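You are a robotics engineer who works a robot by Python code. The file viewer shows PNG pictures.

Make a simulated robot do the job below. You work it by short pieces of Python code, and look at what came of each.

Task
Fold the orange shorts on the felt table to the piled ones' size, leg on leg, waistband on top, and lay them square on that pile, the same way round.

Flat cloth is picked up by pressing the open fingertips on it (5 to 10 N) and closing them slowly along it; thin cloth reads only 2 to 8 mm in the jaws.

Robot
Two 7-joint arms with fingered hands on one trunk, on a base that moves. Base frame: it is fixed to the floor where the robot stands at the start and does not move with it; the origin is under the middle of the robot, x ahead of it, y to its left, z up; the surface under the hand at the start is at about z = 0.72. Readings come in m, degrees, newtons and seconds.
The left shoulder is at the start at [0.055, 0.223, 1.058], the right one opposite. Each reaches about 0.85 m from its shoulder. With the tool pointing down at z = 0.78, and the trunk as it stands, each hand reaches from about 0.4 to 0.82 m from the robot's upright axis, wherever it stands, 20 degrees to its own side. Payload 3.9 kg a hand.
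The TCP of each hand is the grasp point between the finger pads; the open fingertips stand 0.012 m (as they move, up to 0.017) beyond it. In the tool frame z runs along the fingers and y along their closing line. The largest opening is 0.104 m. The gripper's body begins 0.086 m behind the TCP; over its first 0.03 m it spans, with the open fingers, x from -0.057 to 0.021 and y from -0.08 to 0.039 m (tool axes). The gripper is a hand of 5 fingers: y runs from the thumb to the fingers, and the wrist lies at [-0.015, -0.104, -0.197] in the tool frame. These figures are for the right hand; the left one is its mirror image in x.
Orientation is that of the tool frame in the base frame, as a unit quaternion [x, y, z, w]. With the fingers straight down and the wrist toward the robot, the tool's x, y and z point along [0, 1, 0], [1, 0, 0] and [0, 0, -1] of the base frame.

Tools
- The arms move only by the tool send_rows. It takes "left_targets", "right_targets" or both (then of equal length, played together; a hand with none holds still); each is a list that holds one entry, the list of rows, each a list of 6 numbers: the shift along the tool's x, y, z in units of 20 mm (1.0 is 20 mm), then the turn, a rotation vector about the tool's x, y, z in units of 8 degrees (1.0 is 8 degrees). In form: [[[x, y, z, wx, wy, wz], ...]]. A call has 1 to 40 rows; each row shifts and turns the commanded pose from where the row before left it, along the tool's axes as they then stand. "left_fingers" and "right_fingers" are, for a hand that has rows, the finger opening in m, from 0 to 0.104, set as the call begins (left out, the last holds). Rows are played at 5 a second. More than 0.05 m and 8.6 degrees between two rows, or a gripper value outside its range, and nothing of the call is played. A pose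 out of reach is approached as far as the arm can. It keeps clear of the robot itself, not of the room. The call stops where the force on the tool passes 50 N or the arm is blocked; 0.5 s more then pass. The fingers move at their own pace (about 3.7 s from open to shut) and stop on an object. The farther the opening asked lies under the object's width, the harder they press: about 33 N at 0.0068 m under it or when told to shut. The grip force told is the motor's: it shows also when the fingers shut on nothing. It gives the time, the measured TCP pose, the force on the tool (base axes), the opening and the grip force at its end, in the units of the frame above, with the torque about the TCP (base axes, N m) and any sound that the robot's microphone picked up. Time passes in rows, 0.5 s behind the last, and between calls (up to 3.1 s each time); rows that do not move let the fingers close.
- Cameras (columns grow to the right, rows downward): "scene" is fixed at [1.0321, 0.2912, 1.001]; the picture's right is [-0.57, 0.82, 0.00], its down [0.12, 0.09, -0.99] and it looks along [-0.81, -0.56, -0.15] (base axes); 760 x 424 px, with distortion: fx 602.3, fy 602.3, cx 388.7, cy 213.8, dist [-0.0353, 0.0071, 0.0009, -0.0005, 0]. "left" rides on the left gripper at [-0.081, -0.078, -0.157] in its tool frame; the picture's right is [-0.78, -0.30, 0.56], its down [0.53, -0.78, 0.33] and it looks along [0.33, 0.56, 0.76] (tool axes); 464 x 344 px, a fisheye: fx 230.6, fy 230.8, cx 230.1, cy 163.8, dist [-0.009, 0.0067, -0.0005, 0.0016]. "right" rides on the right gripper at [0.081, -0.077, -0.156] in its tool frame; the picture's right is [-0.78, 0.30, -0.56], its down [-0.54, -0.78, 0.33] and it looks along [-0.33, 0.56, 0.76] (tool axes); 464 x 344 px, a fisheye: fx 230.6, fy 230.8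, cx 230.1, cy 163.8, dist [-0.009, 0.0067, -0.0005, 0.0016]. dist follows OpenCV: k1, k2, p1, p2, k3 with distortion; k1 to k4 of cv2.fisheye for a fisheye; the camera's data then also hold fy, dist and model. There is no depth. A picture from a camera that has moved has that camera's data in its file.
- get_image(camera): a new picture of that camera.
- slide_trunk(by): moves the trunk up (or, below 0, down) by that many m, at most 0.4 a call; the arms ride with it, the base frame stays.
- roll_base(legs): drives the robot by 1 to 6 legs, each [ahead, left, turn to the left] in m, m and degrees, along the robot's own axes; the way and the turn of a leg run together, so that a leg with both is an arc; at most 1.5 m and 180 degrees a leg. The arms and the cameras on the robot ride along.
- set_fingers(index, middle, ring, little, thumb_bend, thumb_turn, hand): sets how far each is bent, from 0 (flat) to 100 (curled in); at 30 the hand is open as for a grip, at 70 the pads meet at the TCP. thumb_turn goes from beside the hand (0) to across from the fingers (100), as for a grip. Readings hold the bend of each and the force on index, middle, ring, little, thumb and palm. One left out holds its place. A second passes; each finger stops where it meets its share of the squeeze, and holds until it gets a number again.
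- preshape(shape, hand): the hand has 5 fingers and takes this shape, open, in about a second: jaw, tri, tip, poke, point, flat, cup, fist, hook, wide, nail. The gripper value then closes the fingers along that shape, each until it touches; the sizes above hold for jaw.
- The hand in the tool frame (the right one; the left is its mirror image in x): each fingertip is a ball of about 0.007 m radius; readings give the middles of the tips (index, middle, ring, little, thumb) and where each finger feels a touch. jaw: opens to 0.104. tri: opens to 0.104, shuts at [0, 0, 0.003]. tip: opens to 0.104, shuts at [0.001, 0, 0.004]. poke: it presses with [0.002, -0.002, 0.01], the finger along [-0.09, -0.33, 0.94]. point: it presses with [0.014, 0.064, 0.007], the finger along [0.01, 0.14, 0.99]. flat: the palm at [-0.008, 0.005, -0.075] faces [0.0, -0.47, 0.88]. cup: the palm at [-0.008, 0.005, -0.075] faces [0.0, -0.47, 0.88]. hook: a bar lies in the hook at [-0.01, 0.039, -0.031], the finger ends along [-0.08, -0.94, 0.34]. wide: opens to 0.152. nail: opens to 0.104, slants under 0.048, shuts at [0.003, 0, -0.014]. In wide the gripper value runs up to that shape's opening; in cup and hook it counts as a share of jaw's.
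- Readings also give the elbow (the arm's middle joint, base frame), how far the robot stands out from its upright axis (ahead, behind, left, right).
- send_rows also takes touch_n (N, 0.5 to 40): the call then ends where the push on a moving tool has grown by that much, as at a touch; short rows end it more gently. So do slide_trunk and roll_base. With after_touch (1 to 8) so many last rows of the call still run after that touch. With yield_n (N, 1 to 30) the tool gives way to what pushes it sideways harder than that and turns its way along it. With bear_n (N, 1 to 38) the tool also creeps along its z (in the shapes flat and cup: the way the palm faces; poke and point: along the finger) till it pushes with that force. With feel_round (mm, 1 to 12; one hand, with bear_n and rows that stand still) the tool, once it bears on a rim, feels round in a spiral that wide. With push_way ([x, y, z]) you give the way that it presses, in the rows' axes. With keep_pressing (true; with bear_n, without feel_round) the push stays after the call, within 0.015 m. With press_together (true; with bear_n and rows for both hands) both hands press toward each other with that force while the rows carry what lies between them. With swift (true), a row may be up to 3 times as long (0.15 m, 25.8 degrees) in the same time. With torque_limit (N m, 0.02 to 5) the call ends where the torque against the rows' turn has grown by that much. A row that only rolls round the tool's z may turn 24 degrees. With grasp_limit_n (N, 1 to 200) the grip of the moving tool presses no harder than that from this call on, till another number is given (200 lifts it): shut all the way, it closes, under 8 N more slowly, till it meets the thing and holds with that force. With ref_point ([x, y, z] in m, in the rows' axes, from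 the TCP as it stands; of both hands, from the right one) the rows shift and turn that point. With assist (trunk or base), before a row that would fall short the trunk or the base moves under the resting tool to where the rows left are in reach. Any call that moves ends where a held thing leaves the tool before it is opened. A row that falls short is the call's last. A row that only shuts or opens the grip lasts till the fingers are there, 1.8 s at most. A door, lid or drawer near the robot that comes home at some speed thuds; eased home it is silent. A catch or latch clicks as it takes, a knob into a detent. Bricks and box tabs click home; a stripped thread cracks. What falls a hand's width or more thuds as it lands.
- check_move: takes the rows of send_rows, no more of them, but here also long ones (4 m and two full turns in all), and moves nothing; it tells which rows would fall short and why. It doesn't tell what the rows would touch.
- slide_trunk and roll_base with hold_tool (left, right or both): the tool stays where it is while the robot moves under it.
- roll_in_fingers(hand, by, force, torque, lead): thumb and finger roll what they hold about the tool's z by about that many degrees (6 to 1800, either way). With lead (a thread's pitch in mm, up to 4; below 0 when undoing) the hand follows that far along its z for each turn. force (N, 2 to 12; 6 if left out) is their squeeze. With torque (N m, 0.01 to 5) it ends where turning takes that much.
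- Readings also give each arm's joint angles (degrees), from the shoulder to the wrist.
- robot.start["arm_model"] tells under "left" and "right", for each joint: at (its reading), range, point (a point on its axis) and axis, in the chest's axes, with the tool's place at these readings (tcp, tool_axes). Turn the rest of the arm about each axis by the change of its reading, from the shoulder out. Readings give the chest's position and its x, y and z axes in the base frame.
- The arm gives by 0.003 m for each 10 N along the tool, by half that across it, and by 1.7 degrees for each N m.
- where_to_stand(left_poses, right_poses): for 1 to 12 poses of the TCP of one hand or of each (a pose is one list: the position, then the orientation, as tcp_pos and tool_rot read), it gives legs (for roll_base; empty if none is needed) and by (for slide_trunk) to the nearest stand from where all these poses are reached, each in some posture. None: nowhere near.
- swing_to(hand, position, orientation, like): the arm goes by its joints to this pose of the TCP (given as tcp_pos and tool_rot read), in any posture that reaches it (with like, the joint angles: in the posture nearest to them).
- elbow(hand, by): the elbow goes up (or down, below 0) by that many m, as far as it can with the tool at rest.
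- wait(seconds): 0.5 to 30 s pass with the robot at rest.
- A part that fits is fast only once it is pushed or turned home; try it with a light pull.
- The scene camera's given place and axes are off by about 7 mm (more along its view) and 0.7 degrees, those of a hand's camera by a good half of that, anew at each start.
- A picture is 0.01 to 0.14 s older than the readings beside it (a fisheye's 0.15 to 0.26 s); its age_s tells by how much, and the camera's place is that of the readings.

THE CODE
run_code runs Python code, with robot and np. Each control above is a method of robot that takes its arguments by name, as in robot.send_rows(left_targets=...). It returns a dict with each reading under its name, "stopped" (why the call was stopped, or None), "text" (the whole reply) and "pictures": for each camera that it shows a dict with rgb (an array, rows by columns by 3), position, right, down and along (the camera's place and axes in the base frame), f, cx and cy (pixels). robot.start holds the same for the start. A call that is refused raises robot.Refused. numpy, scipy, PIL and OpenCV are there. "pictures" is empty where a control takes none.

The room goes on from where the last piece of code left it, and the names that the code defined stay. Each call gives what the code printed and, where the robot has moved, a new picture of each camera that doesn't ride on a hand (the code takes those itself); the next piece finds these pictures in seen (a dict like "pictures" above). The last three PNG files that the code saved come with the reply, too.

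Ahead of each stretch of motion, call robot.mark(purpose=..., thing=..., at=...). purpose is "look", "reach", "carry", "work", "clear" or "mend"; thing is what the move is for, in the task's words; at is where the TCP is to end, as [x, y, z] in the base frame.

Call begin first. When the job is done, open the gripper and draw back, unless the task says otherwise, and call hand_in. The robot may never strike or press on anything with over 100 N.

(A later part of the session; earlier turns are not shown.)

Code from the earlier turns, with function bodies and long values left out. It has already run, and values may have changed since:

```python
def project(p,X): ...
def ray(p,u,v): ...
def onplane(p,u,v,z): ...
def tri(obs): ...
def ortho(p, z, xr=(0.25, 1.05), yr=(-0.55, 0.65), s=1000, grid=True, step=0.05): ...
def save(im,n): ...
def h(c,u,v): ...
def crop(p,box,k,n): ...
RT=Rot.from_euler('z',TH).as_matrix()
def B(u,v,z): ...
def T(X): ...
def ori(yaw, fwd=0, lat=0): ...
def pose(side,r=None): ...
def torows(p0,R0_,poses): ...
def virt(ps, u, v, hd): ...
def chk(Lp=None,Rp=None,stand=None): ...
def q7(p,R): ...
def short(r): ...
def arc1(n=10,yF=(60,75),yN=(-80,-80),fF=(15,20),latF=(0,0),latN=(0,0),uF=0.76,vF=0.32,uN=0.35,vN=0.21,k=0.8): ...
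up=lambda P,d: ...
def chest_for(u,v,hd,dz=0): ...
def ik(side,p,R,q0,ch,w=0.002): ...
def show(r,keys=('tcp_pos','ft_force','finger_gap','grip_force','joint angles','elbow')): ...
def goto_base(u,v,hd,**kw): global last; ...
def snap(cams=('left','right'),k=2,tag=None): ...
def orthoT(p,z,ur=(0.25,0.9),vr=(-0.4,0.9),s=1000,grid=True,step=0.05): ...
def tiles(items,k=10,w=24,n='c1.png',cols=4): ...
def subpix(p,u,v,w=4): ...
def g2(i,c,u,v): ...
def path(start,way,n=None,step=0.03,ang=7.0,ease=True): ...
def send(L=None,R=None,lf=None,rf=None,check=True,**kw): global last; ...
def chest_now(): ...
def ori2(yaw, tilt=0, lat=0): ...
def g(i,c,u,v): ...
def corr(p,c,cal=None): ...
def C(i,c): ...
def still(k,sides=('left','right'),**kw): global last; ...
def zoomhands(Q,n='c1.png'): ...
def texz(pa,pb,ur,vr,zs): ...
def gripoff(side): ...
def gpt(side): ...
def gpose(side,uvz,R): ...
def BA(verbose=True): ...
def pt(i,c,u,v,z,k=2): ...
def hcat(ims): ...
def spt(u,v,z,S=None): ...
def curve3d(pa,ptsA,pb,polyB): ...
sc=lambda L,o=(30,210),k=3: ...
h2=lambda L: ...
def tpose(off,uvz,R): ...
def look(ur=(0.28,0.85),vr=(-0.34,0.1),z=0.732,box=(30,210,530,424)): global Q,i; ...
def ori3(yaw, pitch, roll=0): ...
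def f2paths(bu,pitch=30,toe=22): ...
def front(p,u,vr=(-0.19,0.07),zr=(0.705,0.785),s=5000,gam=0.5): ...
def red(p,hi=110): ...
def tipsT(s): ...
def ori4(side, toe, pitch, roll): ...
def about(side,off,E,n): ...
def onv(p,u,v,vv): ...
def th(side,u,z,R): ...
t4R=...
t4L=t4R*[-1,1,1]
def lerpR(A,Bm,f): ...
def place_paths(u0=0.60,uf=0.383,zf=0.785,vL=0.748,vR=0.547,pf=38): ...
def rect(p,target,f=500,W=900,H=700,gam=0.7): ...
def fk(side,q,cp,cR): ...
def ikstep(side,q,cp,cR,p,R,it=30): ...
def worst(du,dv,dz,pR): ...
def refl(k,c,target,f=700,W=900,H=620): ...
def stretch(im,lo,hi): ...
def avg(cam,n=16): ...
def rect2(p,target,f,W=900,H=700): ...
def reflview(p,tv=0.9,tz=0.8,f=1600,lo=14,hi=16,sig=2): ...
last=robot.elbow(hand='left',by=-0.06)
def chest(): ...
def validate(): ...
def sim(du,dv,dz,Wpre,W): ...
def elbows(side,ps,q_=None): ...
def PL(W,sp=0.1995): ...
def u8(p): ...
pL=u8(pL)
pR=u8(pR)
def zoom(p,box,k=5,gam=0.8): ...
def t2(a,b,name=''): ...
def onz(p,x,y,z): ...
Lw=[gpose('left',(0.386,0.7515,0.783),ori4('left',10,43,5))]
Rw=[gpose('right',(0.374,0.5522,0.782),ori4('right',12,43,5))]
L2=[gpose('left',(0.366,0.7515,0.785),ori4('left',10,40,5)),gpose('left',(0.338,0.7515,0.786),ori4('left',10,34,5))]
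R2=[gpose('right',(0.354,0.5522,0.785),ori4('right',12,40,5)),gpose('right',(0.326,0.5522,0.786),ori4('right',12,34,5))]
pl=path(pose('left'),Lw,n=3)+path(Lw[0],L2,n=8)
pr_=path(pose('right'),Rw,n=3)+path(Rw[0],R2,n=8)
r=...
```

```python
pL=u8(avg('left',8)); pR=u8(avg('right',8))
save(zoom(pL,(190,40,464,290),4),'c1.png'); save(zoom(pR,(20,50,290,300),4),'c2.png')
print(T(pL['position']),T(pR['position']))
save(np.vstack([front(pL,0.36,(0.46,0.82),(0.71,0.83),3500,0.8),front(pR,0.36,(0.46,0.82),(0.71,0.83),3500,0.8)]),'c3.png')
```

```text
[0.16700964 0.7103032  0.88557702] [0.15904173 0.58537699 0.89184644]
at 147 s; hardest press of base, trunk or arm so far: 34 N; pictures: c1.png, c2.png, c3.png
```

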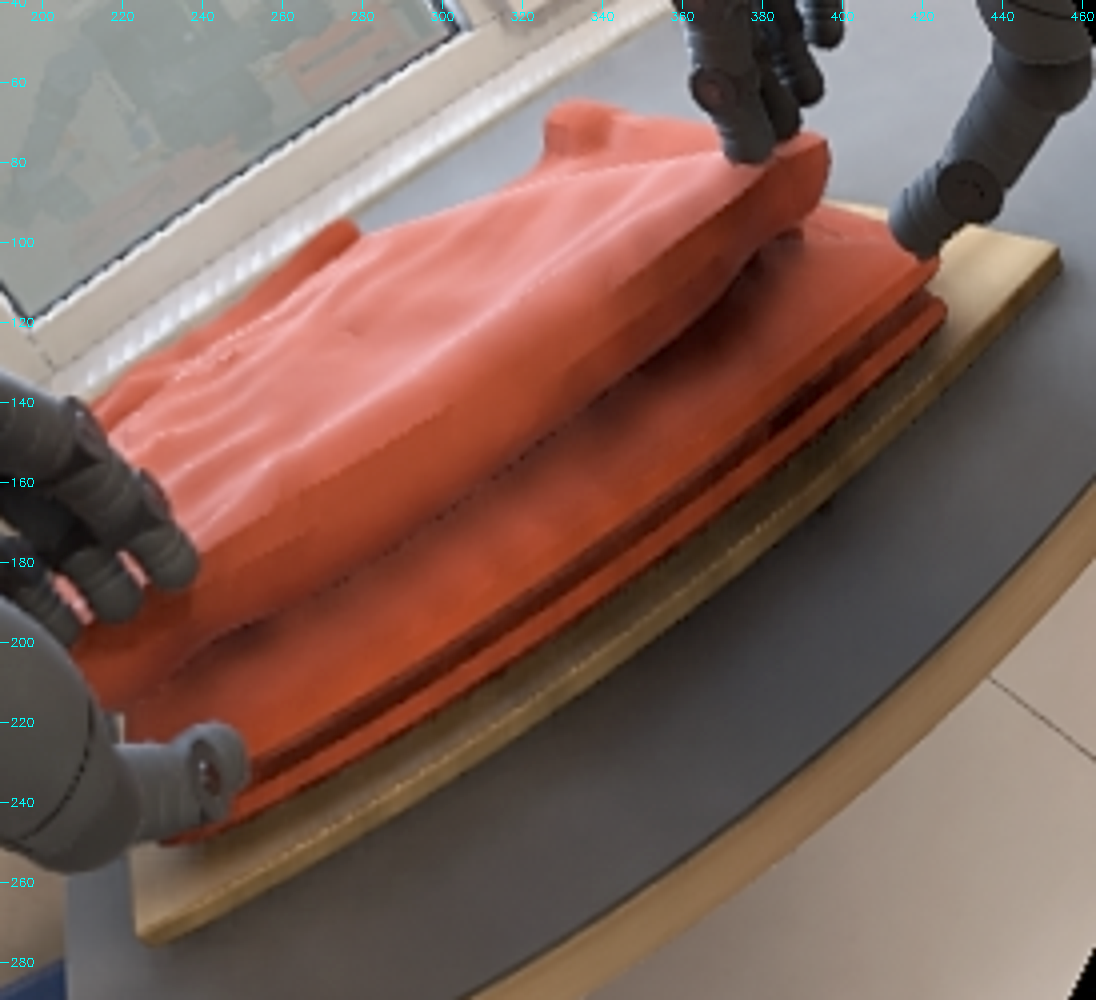

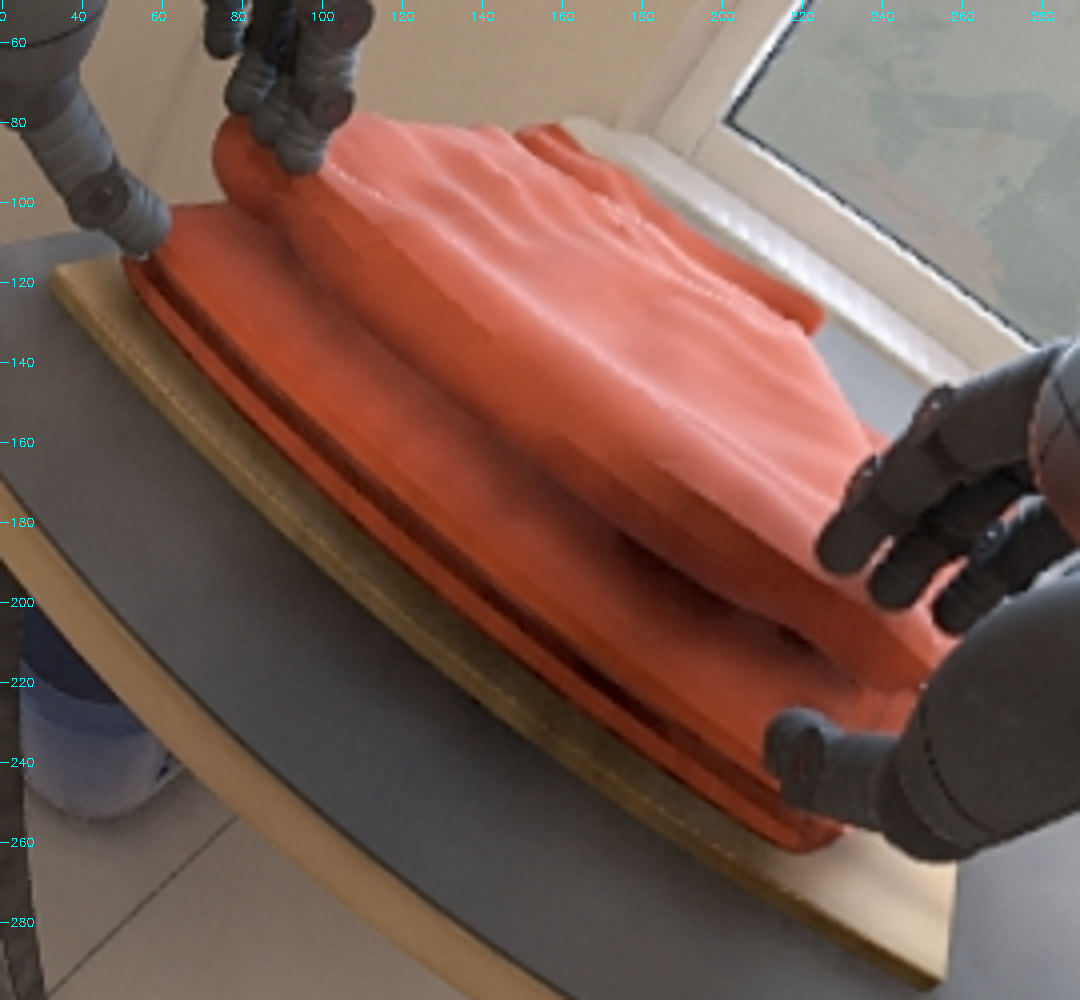

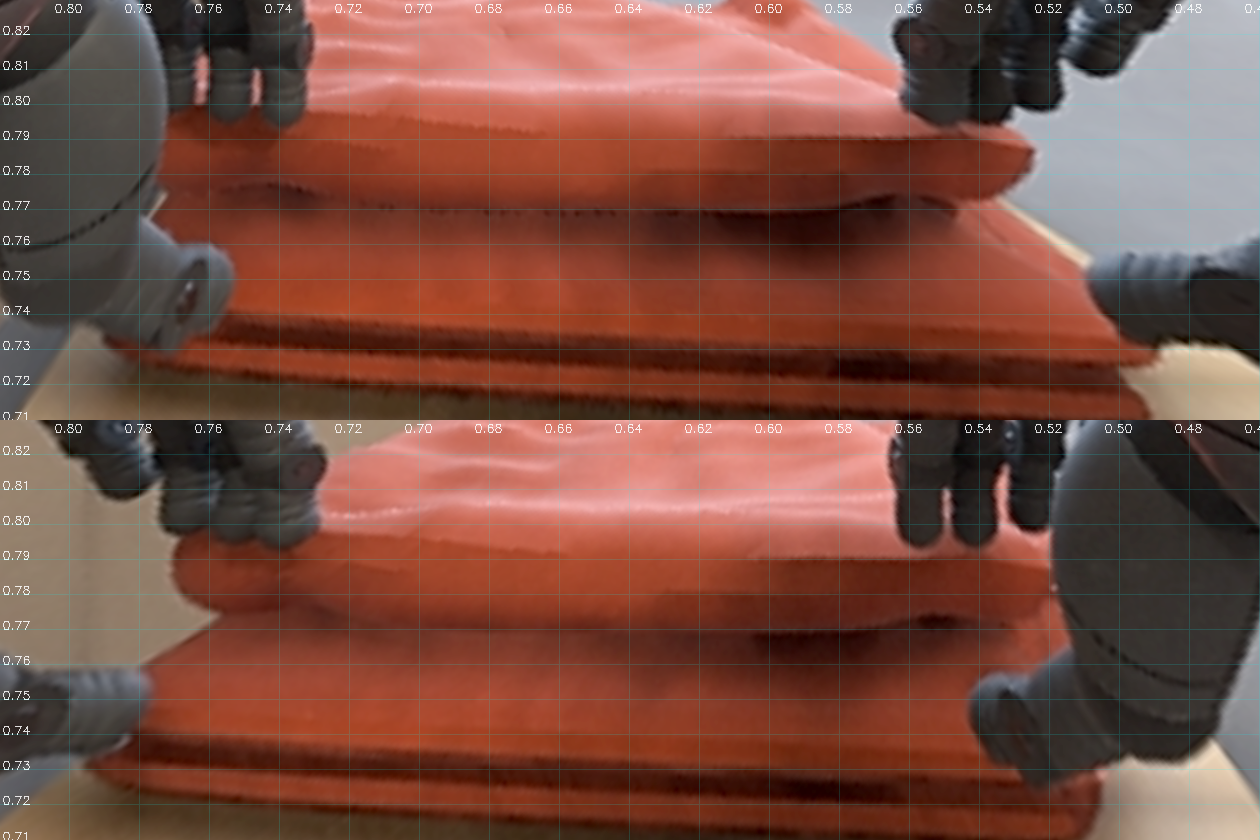

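```python
t2((276,94),(225,128),'waist right tip')
t2((279,98),(222,133),'waist right base')
t2((250,196),(92,108),'left notch')
t2((382,100),(218,209),'right notch')
t2((222,133),(172,90),'waist bump')
t2((226,276),(31,119),'board near-left')
t2((455,104),(255,296),'board near-right')
t2((426,117),(222,262),'pile lower near-right')
def tangent(p,x,y):
    d=ray(p,x,y); return T(p['position']),T(d)
# silhouettes of the nose in this and the former picture pair
for nm,p_,pts in (('L',pL,[(265,191),(300,167),(340,139),(370,111)]),('R',pR,[(100,120),(130,150),(170,181),(205,202)])):
    print(nm,'underside line on z=.757/.765',[(onz(p_,x,y,0.757)[:2].tolist(),onz(p_,x,y,0.765)[0]) for x,y in pts])
print('nose left end', [ (z,onz(pR,73,88,z)) for z in (0.775,0.78,0.785)])
print('nose right end', [ (z,onz(pL,396,80,z)) for z in (0.775,0.78,0.785)])
print('waist left', [ (z,onz(pR,158,80,z)) for z in (0.775,0.785,0.795)],[ (z,onz(pR,147,82,z)) for z in (0.77,0.775,0.785)])
print('left edge', [ (z,onz(pR,120,80,z)) for z in (0.77,0.775,0.785)])
print('hem tip', [ (z,onz(pL,331,65,z)) for z in (0.765,0.775,0.785,0.795)])
```

```text
waist right tip [0.6013 0.6038 0.7888] [array([0.3, 0.4]), array([ 0.3, -0.4])]
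waist right base [0.6009 0.6029 0.778 ] [array([0.6, 0.7]), array([ 0.5, -0.8])]
left notch [0.3687 0.7363 0.7728] [array([-0.5, -0.8]), array([-0.5,  0.7])]
right notch [0.3704 0.5514 0.7672] [array([0.4, 0.4]), array([ 0.3, -0.5])]
waist bump [0.5901 0.7335 0.7915] [array([-0.2, -0.2]), array([-0.2,  0.2])]
board near-left [0.3353 0.8045 0.7243] [array([0.3, 0.5]), array([ 0.3, -0.4])]
board near-right [0.3261 0.4641 0.7226] [array([-0.7, -0.8]), array([-0.6,  1. ])]
pile lower near-right [0.3392 0.5166 0.7314] [array([-0.6, -0.7]), array([-0.5,  0.8])]
L underside line on z=.757/.765 [([0.3848, 0.7221], np.float64(0.3713)), ([0.3832, 0.6758], np.float64(0.3697)), ([0.3796, 0.6203], np.float64(0.3664)), ([0.387, 0.5631], np.float64(0.3733))]
R underside line on z=.757/.765 [([0.3879, 0.7306], np.float64(0.3743)), ([0.377, 0.67], np.float64(0.3641)), ([0.3758, 0.6112], np.float64(0.3629)), ([0.3827, 0.5659], np.float64(0.3694))]
nose left end [(0.775, array([0.3751, 0.7829, 0.775 ])), (0.78, array([0.3658, 0.7744, 0.78  ])), (0.785, array([0.3566, 0.766 , 0.785 ]))]
nose right end [(0.775, array([0.3734, 0.5153, 0.775 ])), (0.78, array([0.3641, 0.5241, 0.78  ])), (0.785, array([0.3547, 0.5329, 0.785 ]))]
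waist left [(0.775, array([0.6686, 0.805 , 0.775 ])), (0.785, array([0.625 , 0.7862, 0.785 ])), (0.795, array([0.5814, 0.7674, 0.795 ]))] [(0.77, array([0.6151, 0.8029, 0.77  ])), (0.775, array([0.5963, 0.7939, 0.775 ])), (0.785, array([0.5589, 0.7761, 0.785 ]))]
left edge [(0.77, array([0.5205, 0.8103, 0.77  ])), (0.775, array([0.5057, 0.8011, 0.775 ])), (0.785, array([0.476 , 0.7826, 0.785 ]))]
hem tip [(0.765, array([0.6445, 0.4395, 0.765 ])), (0.775, array([0.6049, 0.462 , 0.775 ])), (0.785, array([0.5653, 0.4844, 0.785 ])), (0.795, array([0.5257, 0.5069, 0.795 ]))]
at 147 s; hardest press of base, trunk or arm so far: 34 N; pictures: none, as the robot has not moved
```

```python
L3=[gpose('left',(0.333,0.748,0.83),ori4('left',10,28,5)),gpose('left',(0.36,0.73,0.90),ori4('left',8,14,3)),gpose('left',(0.40,0.715,0.96),ori4('left',5,4,0))]
R3=[gpose('right',(0.322,0.545,0.83),ori4('right',12,28,5)),gpose('right',(0.35,0.505,0.90),ori4('right',8,14,3)),gpose('right',(0.39,0.47,0.96),ori4('right',5,4,0))]
pl=path(pose('left'),L3,n=12); pr_=path(pose('right'),R3,n=12)
print(elbows('left',pl)); print(elbows('right',pr_)[1]); print(short(chk(pl,pr_)))
```

```text
(array([[-0.135,  0.905,  0.887,  0.   ],
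       [-0.13 ,  0.913,  0.898,  0.   ],
       [-0.12 ,  0.922,  0.914,  0.   ],
       [-0.102,  0.93 ,  0.931,  0.   ],
       [-0.08 ,  0.937,  0.949,  0.   ],
       [-0.053,  0.936,  0.956,  0.   ],
       [-0.022,  0.928,  0.95 ,  0.   ],
       [ 0.009,  0.917,  0.946,  0.   ],
       [ 0.038,  0.905,  0.948,  0.   ],
       [ 0.065,  0.893,  0.954,  0.   ],
       [ 0.085,  0.882,  0.961,  0.   ],
       [ 0.095,  0.877,  0.966,  0.   ]]), array([ 69.00756168,  50.88972645, -29.46819918, 105.61197082,
        56.3310131 , -93.3540159 ,  26.68731499]))
[  88.50104494    3.42499853  -59.81737988   91.59043338   37.51545099
 -104.3153627    61.75182521]
every row is in reach
at 147 s; hardest press of base, trunk or arm so far: 34 N; pictures: scene
```

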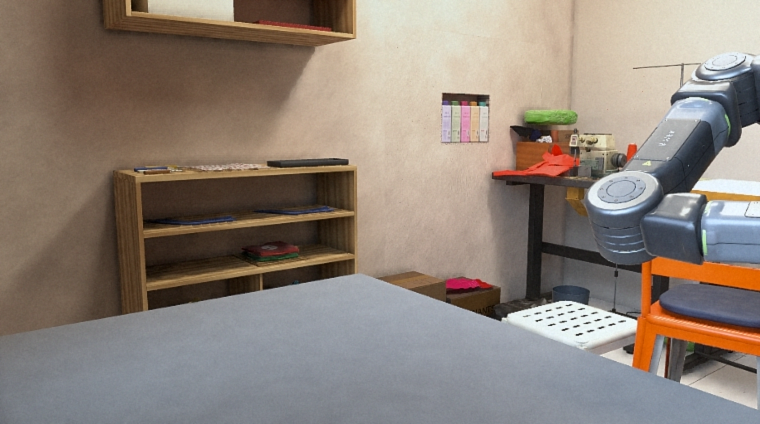

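```python
L3=[gpose('left',(0.340,0.722,0.822),ori4('left',7,30,3)),gpose('left',(0.375,0.69,0.895),ori4('left',2,17,0)),gpose('left',(0.41,0.675,0.96),ori4('left',0,5,0))]
R3=[gpose('right',(0.330,0.505,0.822),ori4('right',12,30,5)),gpose('right',(0.365,0.455,0.895),ori4('right',10,17,3)),gpose('right',(0.40,0.43,0.96),ori4('right',10,5,0))]
pl=path(pose('left'),L3,n=12); pr_=path(pose('right'),R3,n=12)
e_,q_=elbows('left',pl); print(e_,np.round(q_))
if e_[:,1].max()<0.915 and e_[:,3].max()<0.002:
    robot.mark(purpose='clear',thing='folded orange shorts on the pile',at=[float(x) for x in L3[-1][0]])
    r=send(pl,pr_,lf=0.08,rf=0.08)
    print([k_ for k_ in last if 'leant' in k_ or 'blocked' in k_], T(np.array(last['left_elbow'])))
    look(ur=(0.28,0.70),vr=(0.42,0.86),z=0.772)
```

```text
[[-0.135  0.897  0.874  0.   ]
 [-0.126  0.89   0.863  0.   ]
 [-0.108  0.885  0.855  0.   ]
 [-0.081  0.886  0.857  0.   ]
 [-0.048  0.886  0.861  0.   ]
 [-0.014  0.881  0.868  0.   ]
 [ 0.021  0.873  0.876  0.   ]
 [ 0.052  0.863  0.886  0.   ]
 [ 0.08   0.853  0.899  0.   ]
 [ 0.106  0.841  0.914  0.   ]
 [ 0.124  0.832  0.928  0.   ]
 [ 0.132  0.827  0.935  0.   ]] [  67.   39.  -25.  107.   43. -103.   30.]
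t 150.3 stopped None base [-0.0332, 0.4271, -15.6] chest [-0.0168, 0.4236, 1.0641]
left uvz [0.4155 0.6727 0.9634] {'tcp_pos': [0.5848, 0.5321, 0.9634], 'ft_force': [-0.3, 0.1, -0.6], 'finger_gap': 0.0787, 'grip_force': 0.0, 'joint angles': [67.3, 39.1, -24.8, 107.4, 43.4, -102.9, 30.3], 'elbow': [0.354, 0.758, 0.938]}
right uvz [0.4089 0.4285 0.9644] {'tcp_pos': [0.5112, 0.2992, 0.9644], 'ft_force': [0.2, 0.1, 0.2], 'finger_gap': 0.079, 'grip_force': 0.0, 'joint angles': [91.2, 13.0, -62.9, 96.6, 45.4, -97.0, 58.8], 'elbow': [0.253, 0.057, 1.024]}
[] [0.13135352 0.82621199 0.938     ]
snap 41
at 150 s; hardest press of base, trunk or arm so far: 34 N; pictures: scene, c2.png, c3.png, c1.png
```

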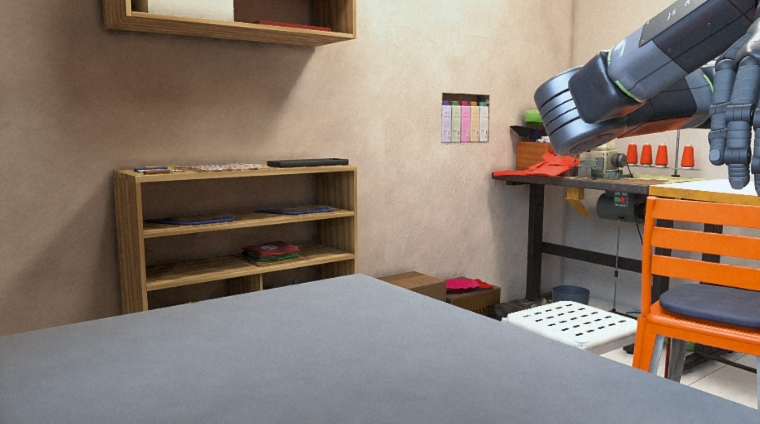

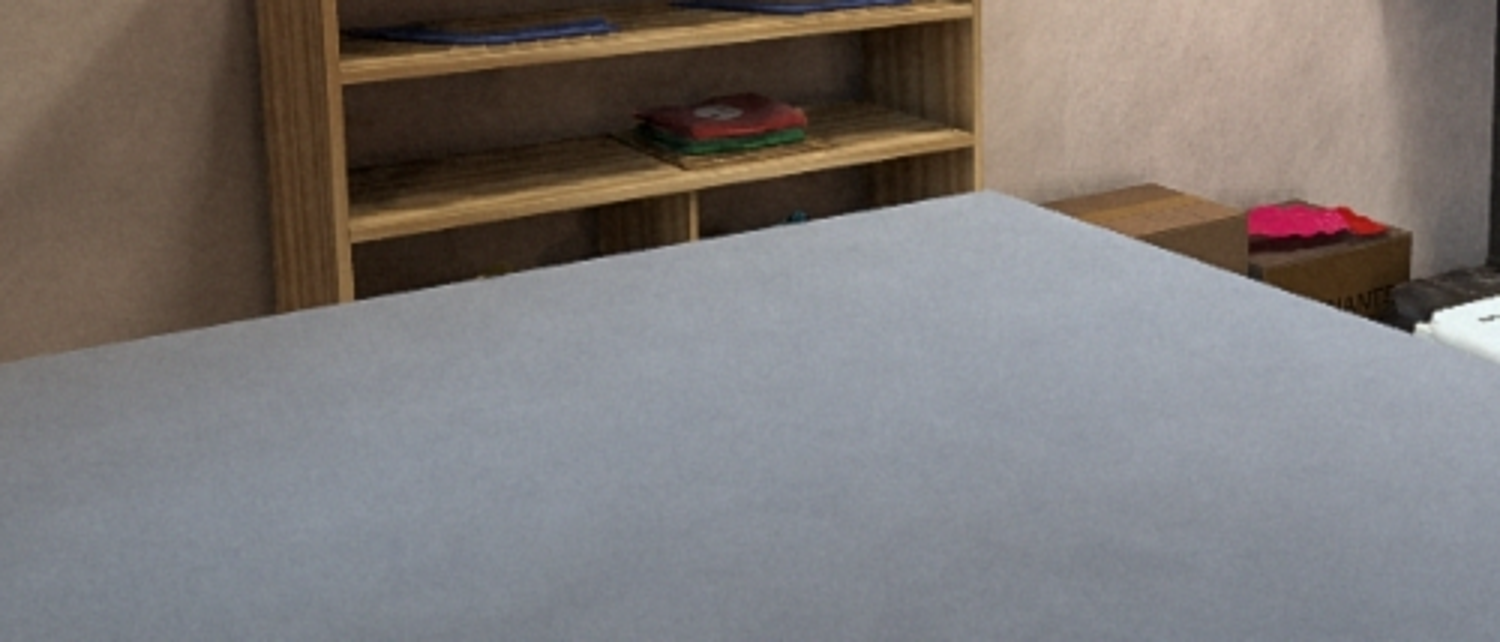

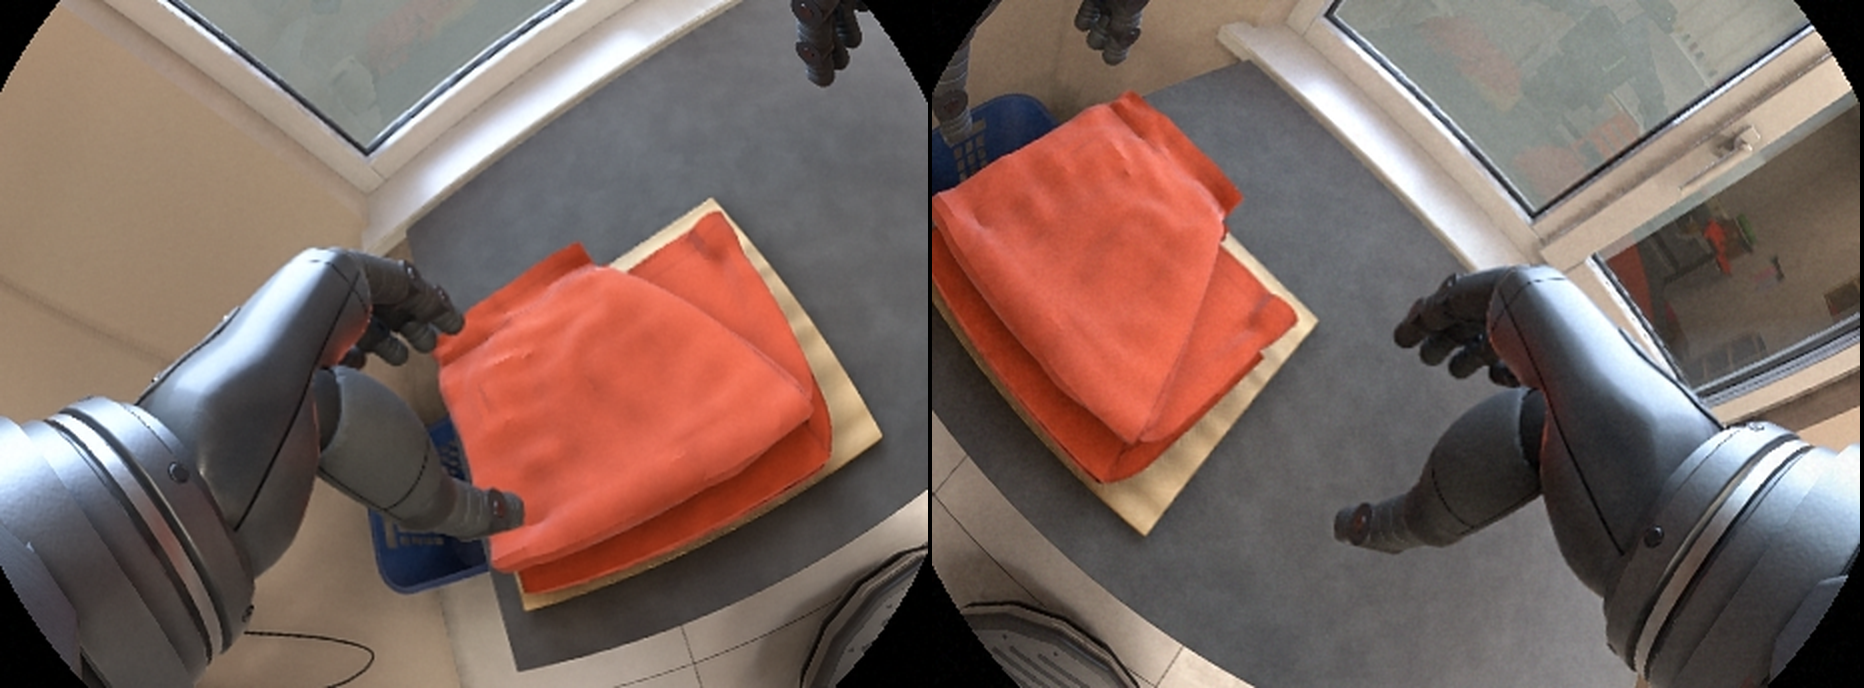

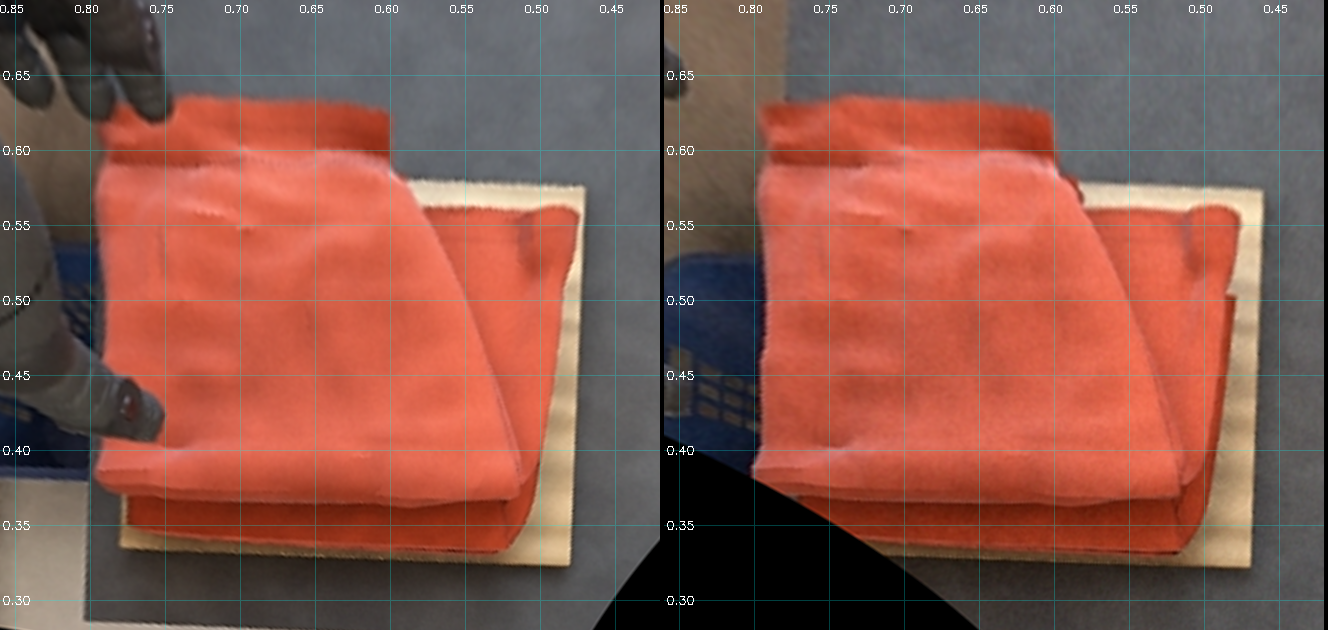

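```python
pL=u8(avg('left',8)); pR=u8(avg('right',8))
save(zoom(pL,(200,85,464,320),4),'c1.png'); save(zoom(pR,(0,30,220,280),4),'c2.png')
print(t4L,t4R)
t2((290,122),(155,96),'waist right tip')
t2((358,107),(181,156),'hem corner')
t2((404,208),(101,221),'nose right end')
t2((410,234),(88,241),'pile nose right end')
t2((440,218),(107,267),'board near-right')
t2((355,100),(193,160),'board far-right')
```

```text
[[-0.0057  0.027   0.004 ]
 [ 0.011   0.027   0.004 ]
 [ 0.0275  0.028   0.    ]
 [ 0.042   0.031  -0.0125]
 [-0.0004 -0.0287  0.0027]] [[ 0.0057  0.027   0.004 ]
 [-0.011   0.027   0.004 ]
 [-0.0275  0.028   0.    ]
 [-0.042   0.031  -0.0125]
 [ 0.0004 -0.0287  0.0027]]
waist right tip [0.5996 0.5987 0.7996] [array([-0.7, -1.5]), array([-1.2,  0.9])]
hem corner [0.5457 0.4841 0.7901] [array([-0.4, -0.8]), array([-0.7,  0.5])]
nose right end [0.3724 0.5171 0.7587] [array([-0.5, -1.8]), array([-1.4,  1.1])]
pile nose right end [0.3387 0.5175 0.6945] [array([-0.6, -2.8]), array([-2.2,  1.5])]
board near-right [0.3258 0.465  0.7188] [array([-0.2, -0.7]), array([-0.5,  0.5])]
board far-right [0.6119 0.4555 0.72  ] [array([-0.2, -0.4]), array([-0.4,  0.3])]
at 150 s; hardest press of base, trunk or arm so far: 34 N; pictures: c1.png, c2.png
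```

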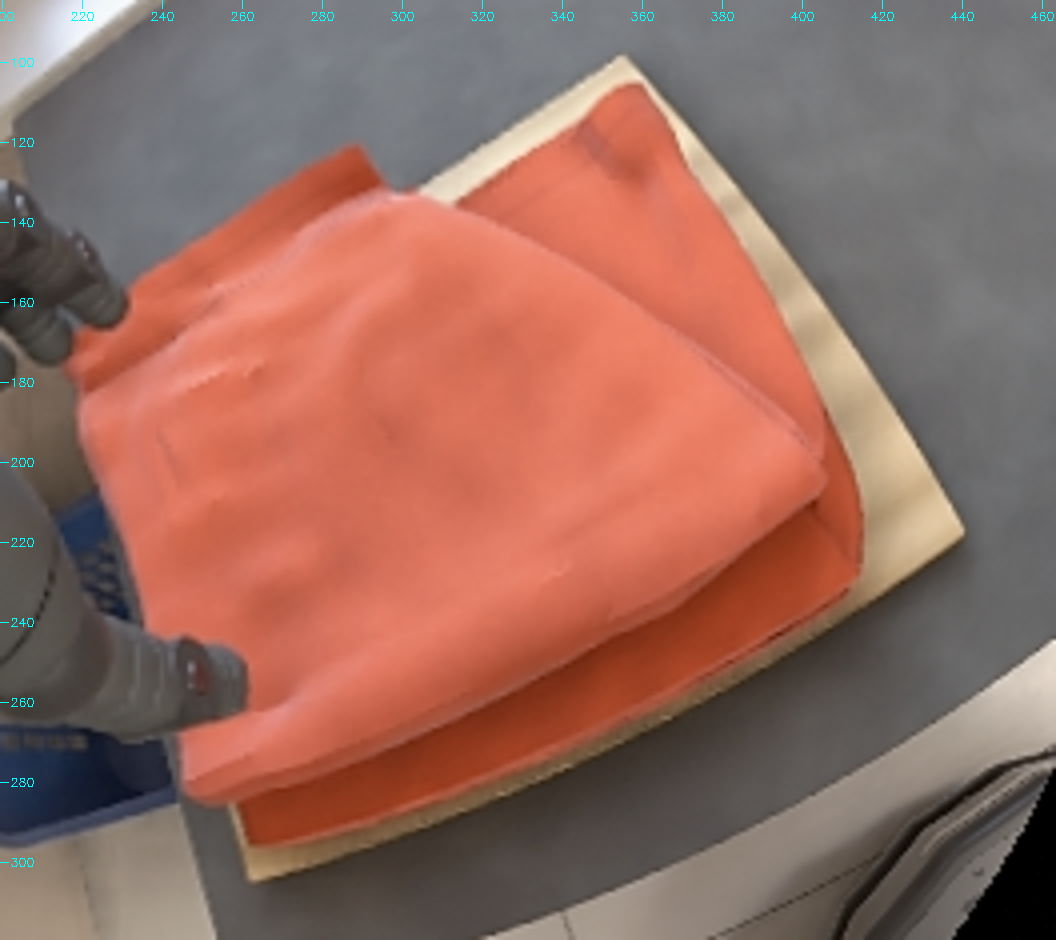

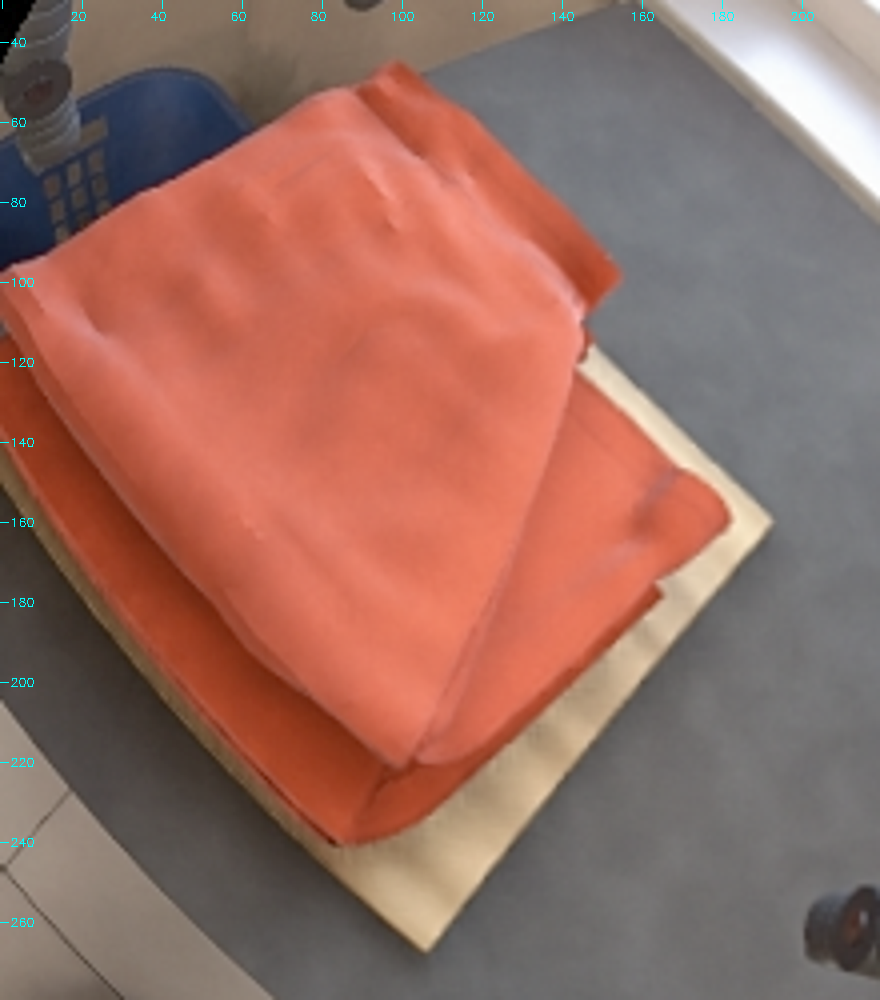

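```python
oL=ori4('left',10,40,5); oR=ori4('right',12,40,5)
thL,thR=t4L[4],t4R[4]
L4=[tpose(thL,(0.352,0.712,0.875),ori4('left',4,20,2)),tpose(thL,(0.336,0.748,0.800),ori4('left',9,35,4)),tpose(thL,(0.347,0.755,0.772),oL),tpose(thL,(0.362,0.755,0.7655),oL)]
R4=[tpose(thR,(0.345,0.485,0.875),ori4('right',11,20,2)),tpose(thR,(0.330,0.540,0.800),ori4('right',12,35,4)),tpose(thR,(0.342,0.550,0.771),oR),tpose(thR,(0.357,0.550,0.764),oR)]
pl=path(pose('left'),L4,n=16); pr_=path(pose('right'),R4,n=16)
cL=np.array([-0.0016,-0.0145,0.0033]); cRr=np.array([0.0028,-0.0155,0.004])
L5=[tpose(cL,(0.383,0.754,0.7655),oL)]; R5=[tpose(cRr,(0.378,0.552,0.764),oR)]
L6=[tpose(cL,(0.360,0.748,0.769),oL)]; R6=[tpose(cRr,(0.348,0.546,0.768),oR)]
L7=[tpose(cL,(0.320,0.74,0.775),ori4('left',10,36,5))]; R7=[tpose(cRr,(0.308,0.54,0.775),ori4('right',12,36,5))]
al=pl+path(L4[-1],L5,n=3)+path(L5[0],L6,n=3)+path(L6[0],L7,n=3); ar=pr_+path(R4[-1],R5,n=3)+path(R5[0],R6,n=3)+path(R6[0],R7,n=3)
e_,q_=elbows('left',al); print(e_,np.round(q_)); print(np.round(elbows('right',ar)[1])); print(short(chk(al,ar)))
print(np.round([T(p_+R_@thL) for p_,R_ in pl],3))
print(np.round((t4L@L4[-1][1].T+L4[-1][0])@RT,3)); print(np.round((t4R@R4[-1][1].T+R4[-1][0])@RT,3))
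```

```text
[[ 0.127  0.832  0.931  0.   ]
 [ 0.112  0.84   0.921  0.   ]
 [ 0.092  0.851  0.909  0.   ]
 [ 0.07   0.861  0.899  0.   ]
 [ 0.046  0.87   0.89   0.   ]
 [ 0.022  0.878  0.883  0.   ]
 [-0.003  0.885  0.877  0.   ]
 [-0.03   0.889  0.872  0.   ]
 [-0.056  0.891  0.867  0.   ]
 [-0.08   0.89   0.863  0.   ]
 [-0.1    0.887  0.858  0.   ]
 [-0.116  0.885  0.857  0.   ]
 [-0.125  0.884  0.857  0.   ]
 [-0.126  0.886  0.859  0.   ]
 [-0.116  0.886  0.857  0.   ]
 [-0.11   0.885  0.856  0.   ]
 [-0.107  0.885  0.856  0.   ]
 [-0.104  0.885  0.856  0.   ]
 [-0.101  0.885  0.856  0.   ]
 [-0.108  0.884  0.854  0.   ]
 [-0.116  0.883  0.853  0.   ]
 [-0.123  0.881  0.853  0.   ]
 [-0.133  0.881  0.854  0.   ]
 [-0.144  0.88   0.855  0.   ]
 [-0.153  0.88   0.857  0.   ]] [-12.  50.  11. 121.  44. -24.  11.]
[ 68.   6. -96. 108. -16. -88.  92.]
every row is in reach
[[0.385 0.675 0.953]
 [0.38  0.68  0.942]
 [0.374 0.686 0.928]
 [0.369 0.692 0.915]
 [0.363 0.699 0.901]
 [0.357 0.705 0.888]
 [0.352 0.712 0.874]
 [0.346 0.72  0.861]
 [0.342 0.727 0.848]
 [0.338 0.734 0.834]
 [0.336 0.741 0.819]
 [0.336 0.747 0.804]
 [0.338 0.752 0.787]
 [0.346 0.755 0.773]
 [0.356 0.755 0.767]
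 [0.362 0.755 0.766]]
[[0.404 0.742 0.801]
 [0.407 0.758 0.8  ]
 [0.409 0.775 0.802]
 [0.407 0.791 0.813]
 [0.362 0.755 0.766]]
[[0.398 0.564 0.799]
 [0.403 0.548 0.798]
 [0.405 0.532 0.801]
 [0.404 0.515 0.811]
 [0.357 0.55  0.764]]
at 150 s; hardest press of base, trunk or arm so far: 34 N; pictures: scene
```

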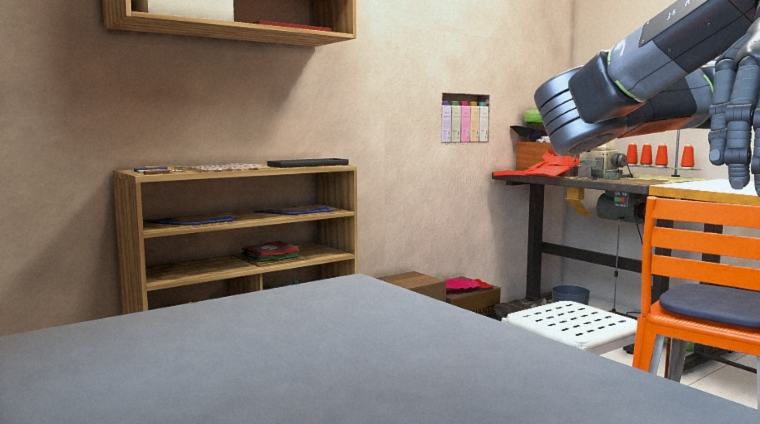

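```python
robot.mark(purpose='reach',thing='fold of the orange shorts, to square them on the pile',at=[float(x) for x in L4[-1][0]])
r=send(pl,pr_,lf=0.04,rf=0.04)
print([k_ for k_ in last if 'leant' in k_ or 'blocked' in k_], last['left_finger forces'],last['right_finger forces'])
print(np.round(tipsT('left'),4),np.round(tipsT('right'),4))
look(ur=(0.28,0.70),vr=(0.42,0.86),z=0.772)
```

```text
t 153.9 stopped None base [-0.0332, 0.4271, -15.6] chest [-0.0181, 0.425, 1.0643]
left uvz [0.3818 0.7517 0.7853] {'tcp_pos': [0.5742, 0.6173, 0.7853], 'ft_force': [-0.1, 2.1, 0.1], 'finger_gap': 0.0391, 'grip_force': 0.1, 'joint angles': [-0.1, 51.8, 1.2, 111.0, 47.9, -18.0, 7.5], 'elbow': [0.136, 0.879, 0.856]}
right uvz [0.3784 0.5532 0.7837] {'tcp_pos': [0.5162, 0.4275, 0.7837], 'ft_force': [0.9, -0.1, 1.2], 'finger_gap': 0.0403, 'grip_force': 0.1, 'joint angles': [70.5, 4.1, -96.2, 96.2, -17.0, -78.7, 96.0], 'elbow': [0.234, 0.117, 0.9]}
[] [0.1, 0.1, 0.1, 0.0, 0.1, 0.1] [0.0, 0.1, 0.0, 0.0, 0.1, 0.0]
[[0.4042 0.7419 0.8003]
 [0.408  0.757  0.7995]
 [0.4091 0.7751 0.7998]
 [0.4071 0.7913 0.811 ]
 [0.362  0.7549 0.765 ]] [[0.3994 0.5629 0.7979]
 [0.4035 0.5474 0.7976]
 [0.4062 0.5306 0.8006]
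 [0.4044 0.5147 0.8092]
 [0.3585 0.5493 0.763 ]]
snap 42
at 154 s; hardest press of base, trunk or arm so far: 34 N; pictures: scene, c2.png, c3.png, c1.png
```

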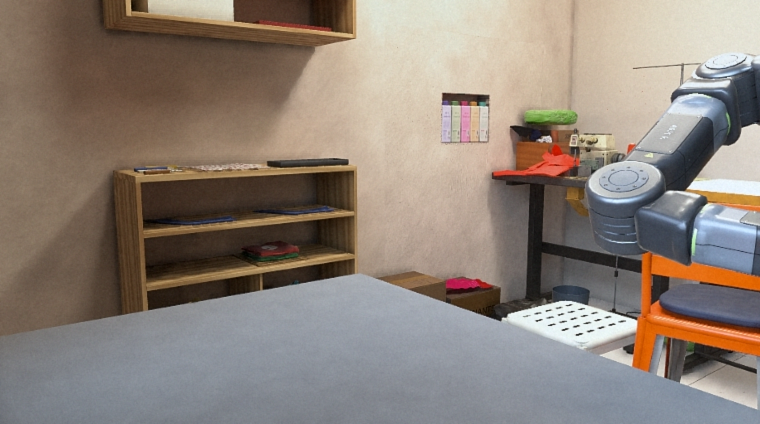

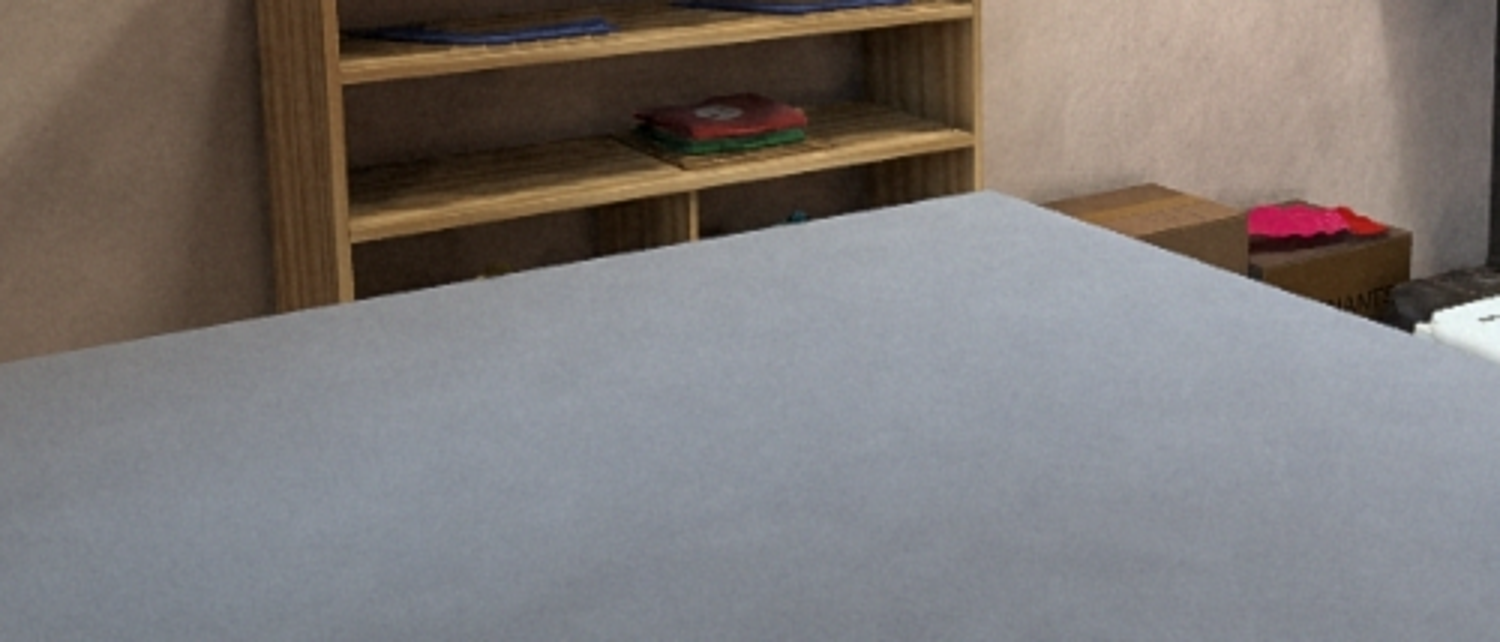

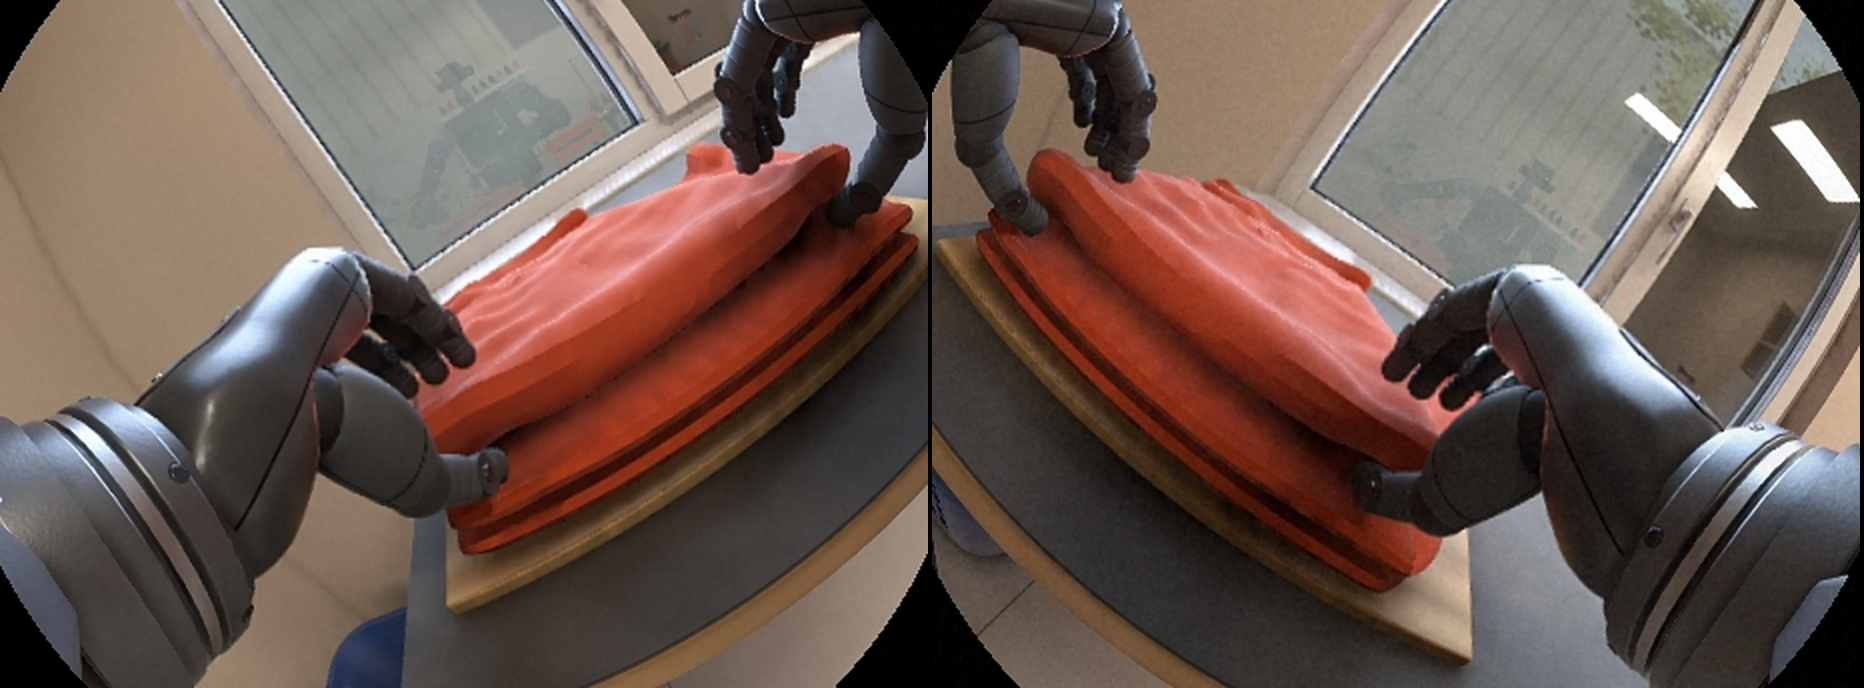

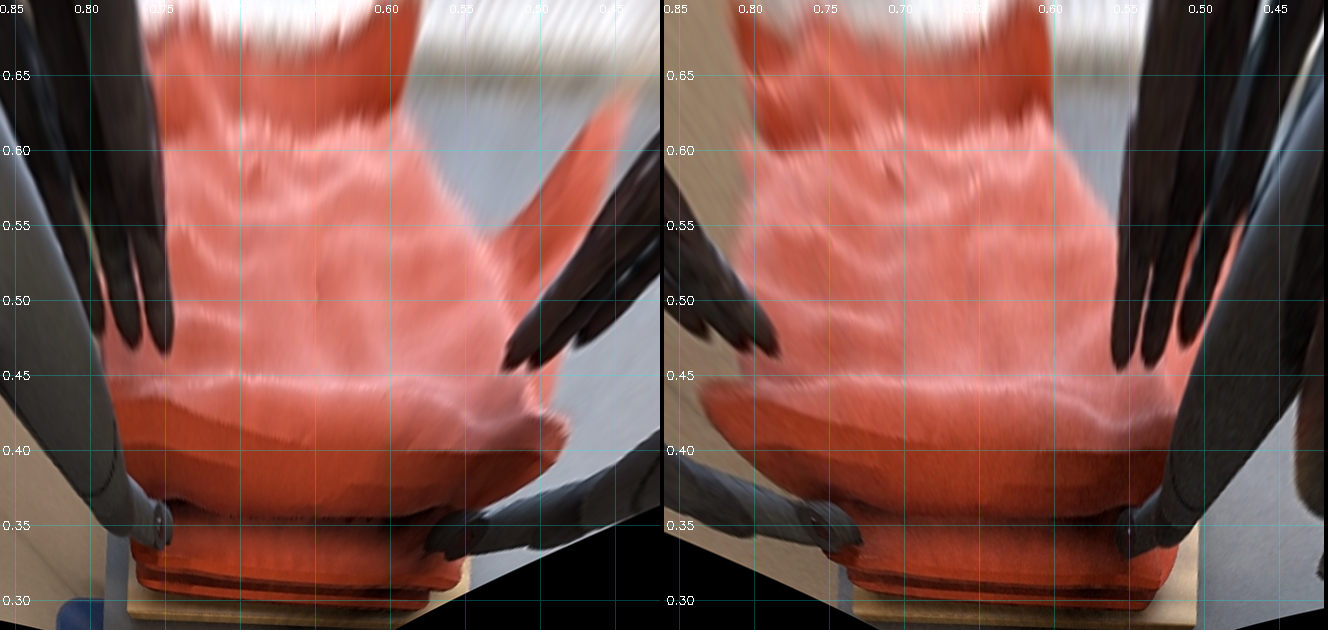

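```python
L5=[tpose(cL,(0.383,0.754,0.767),oL)]; R5=[tpose(cRr,(0.379,0.552,0.765),oR)]
robot.mark(purpose='reach',thing='fold of the orange shorts',at=[float(x) for x in L5[-1][0]])
r=send(path(pose('left'),L5,n=8,ease=False)+L5*3,path(pose('right'),R5,n=8,ease=False)+R5*3,lf=0.0,rf=0.0,grasp_limit_n=14)
print(last['left_finger forces'],last['right_finger forces'])
print(np.round(tipsT('left'),4),np.round(tipsT('right'),4))
look(ur=(0.28,0.70),vr=(0.42,0.86),z=0.772)
pL=u8(avg('left',4)); pR=u8(avg('right',4))
save(hcat([zoom(pL,(190,50,464,310),3),zoom(pR,(0,50,280,310),3)]),'c2.png')
```

```text
t 156.5 stopped None base [-0.0332, 0.4271, -15.6] chest [-0.0183, 0.4249, 1.0643]
left uvz [0.3922 0.7543 0.7786] {'tcp_pos': [0.5849, 0.617, 0.7786], 'ft_force': [-1.0, 0.0, 0.5], 'finger_gap': 0.0, 'grip_force': 13.7, 'joint angles': [2.7, 52.3, -1.8, 108.1, 49.0, -16.5, 6.6], 'elbow': [0.146, 0.877, 0.857]}
right uvz [0.3888 0.5518 0.7787] {'tcp_pos': [0.5258, 0.4233, 0.7787], 'ft_force': [1.5, 1.6, 2.5], 'finger_gap': 0.0, 'grip_force': 13.8, 'joint angles': [70.3, 4.2, -95.9, 94.1, -17.3, -76.5, 96.4], 'elbow': [0.234, 0.116, 0.899]}
[0.1, 0.0, 0.2, 0.1, 0.0, 0.0] [0.0, 0.1, 0.0, 0.0, 0.0, 0.0]
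[[0.3984 0.7489 0.779 ]
 [0.4016 0.763  0.7767]
 [0.4006 0.7817 0.7766]
 [0.396  0.7982 0.7861]
 [0.3854 0.7566 0.7658]] [[0.3917 0.5601 0.7786]
 [0.3976 0.5418 0.7764]
 [0.3979 0.5261 0.7764]
 [0.3948 0.5088 0.7864]
 [0.3796 0.5505 0.766 ]]
snap 43
at 157 s; hardest press of base, trunk or arm so far: 34 N; pictures: scene, c3.png, c1.png, c2.png
```

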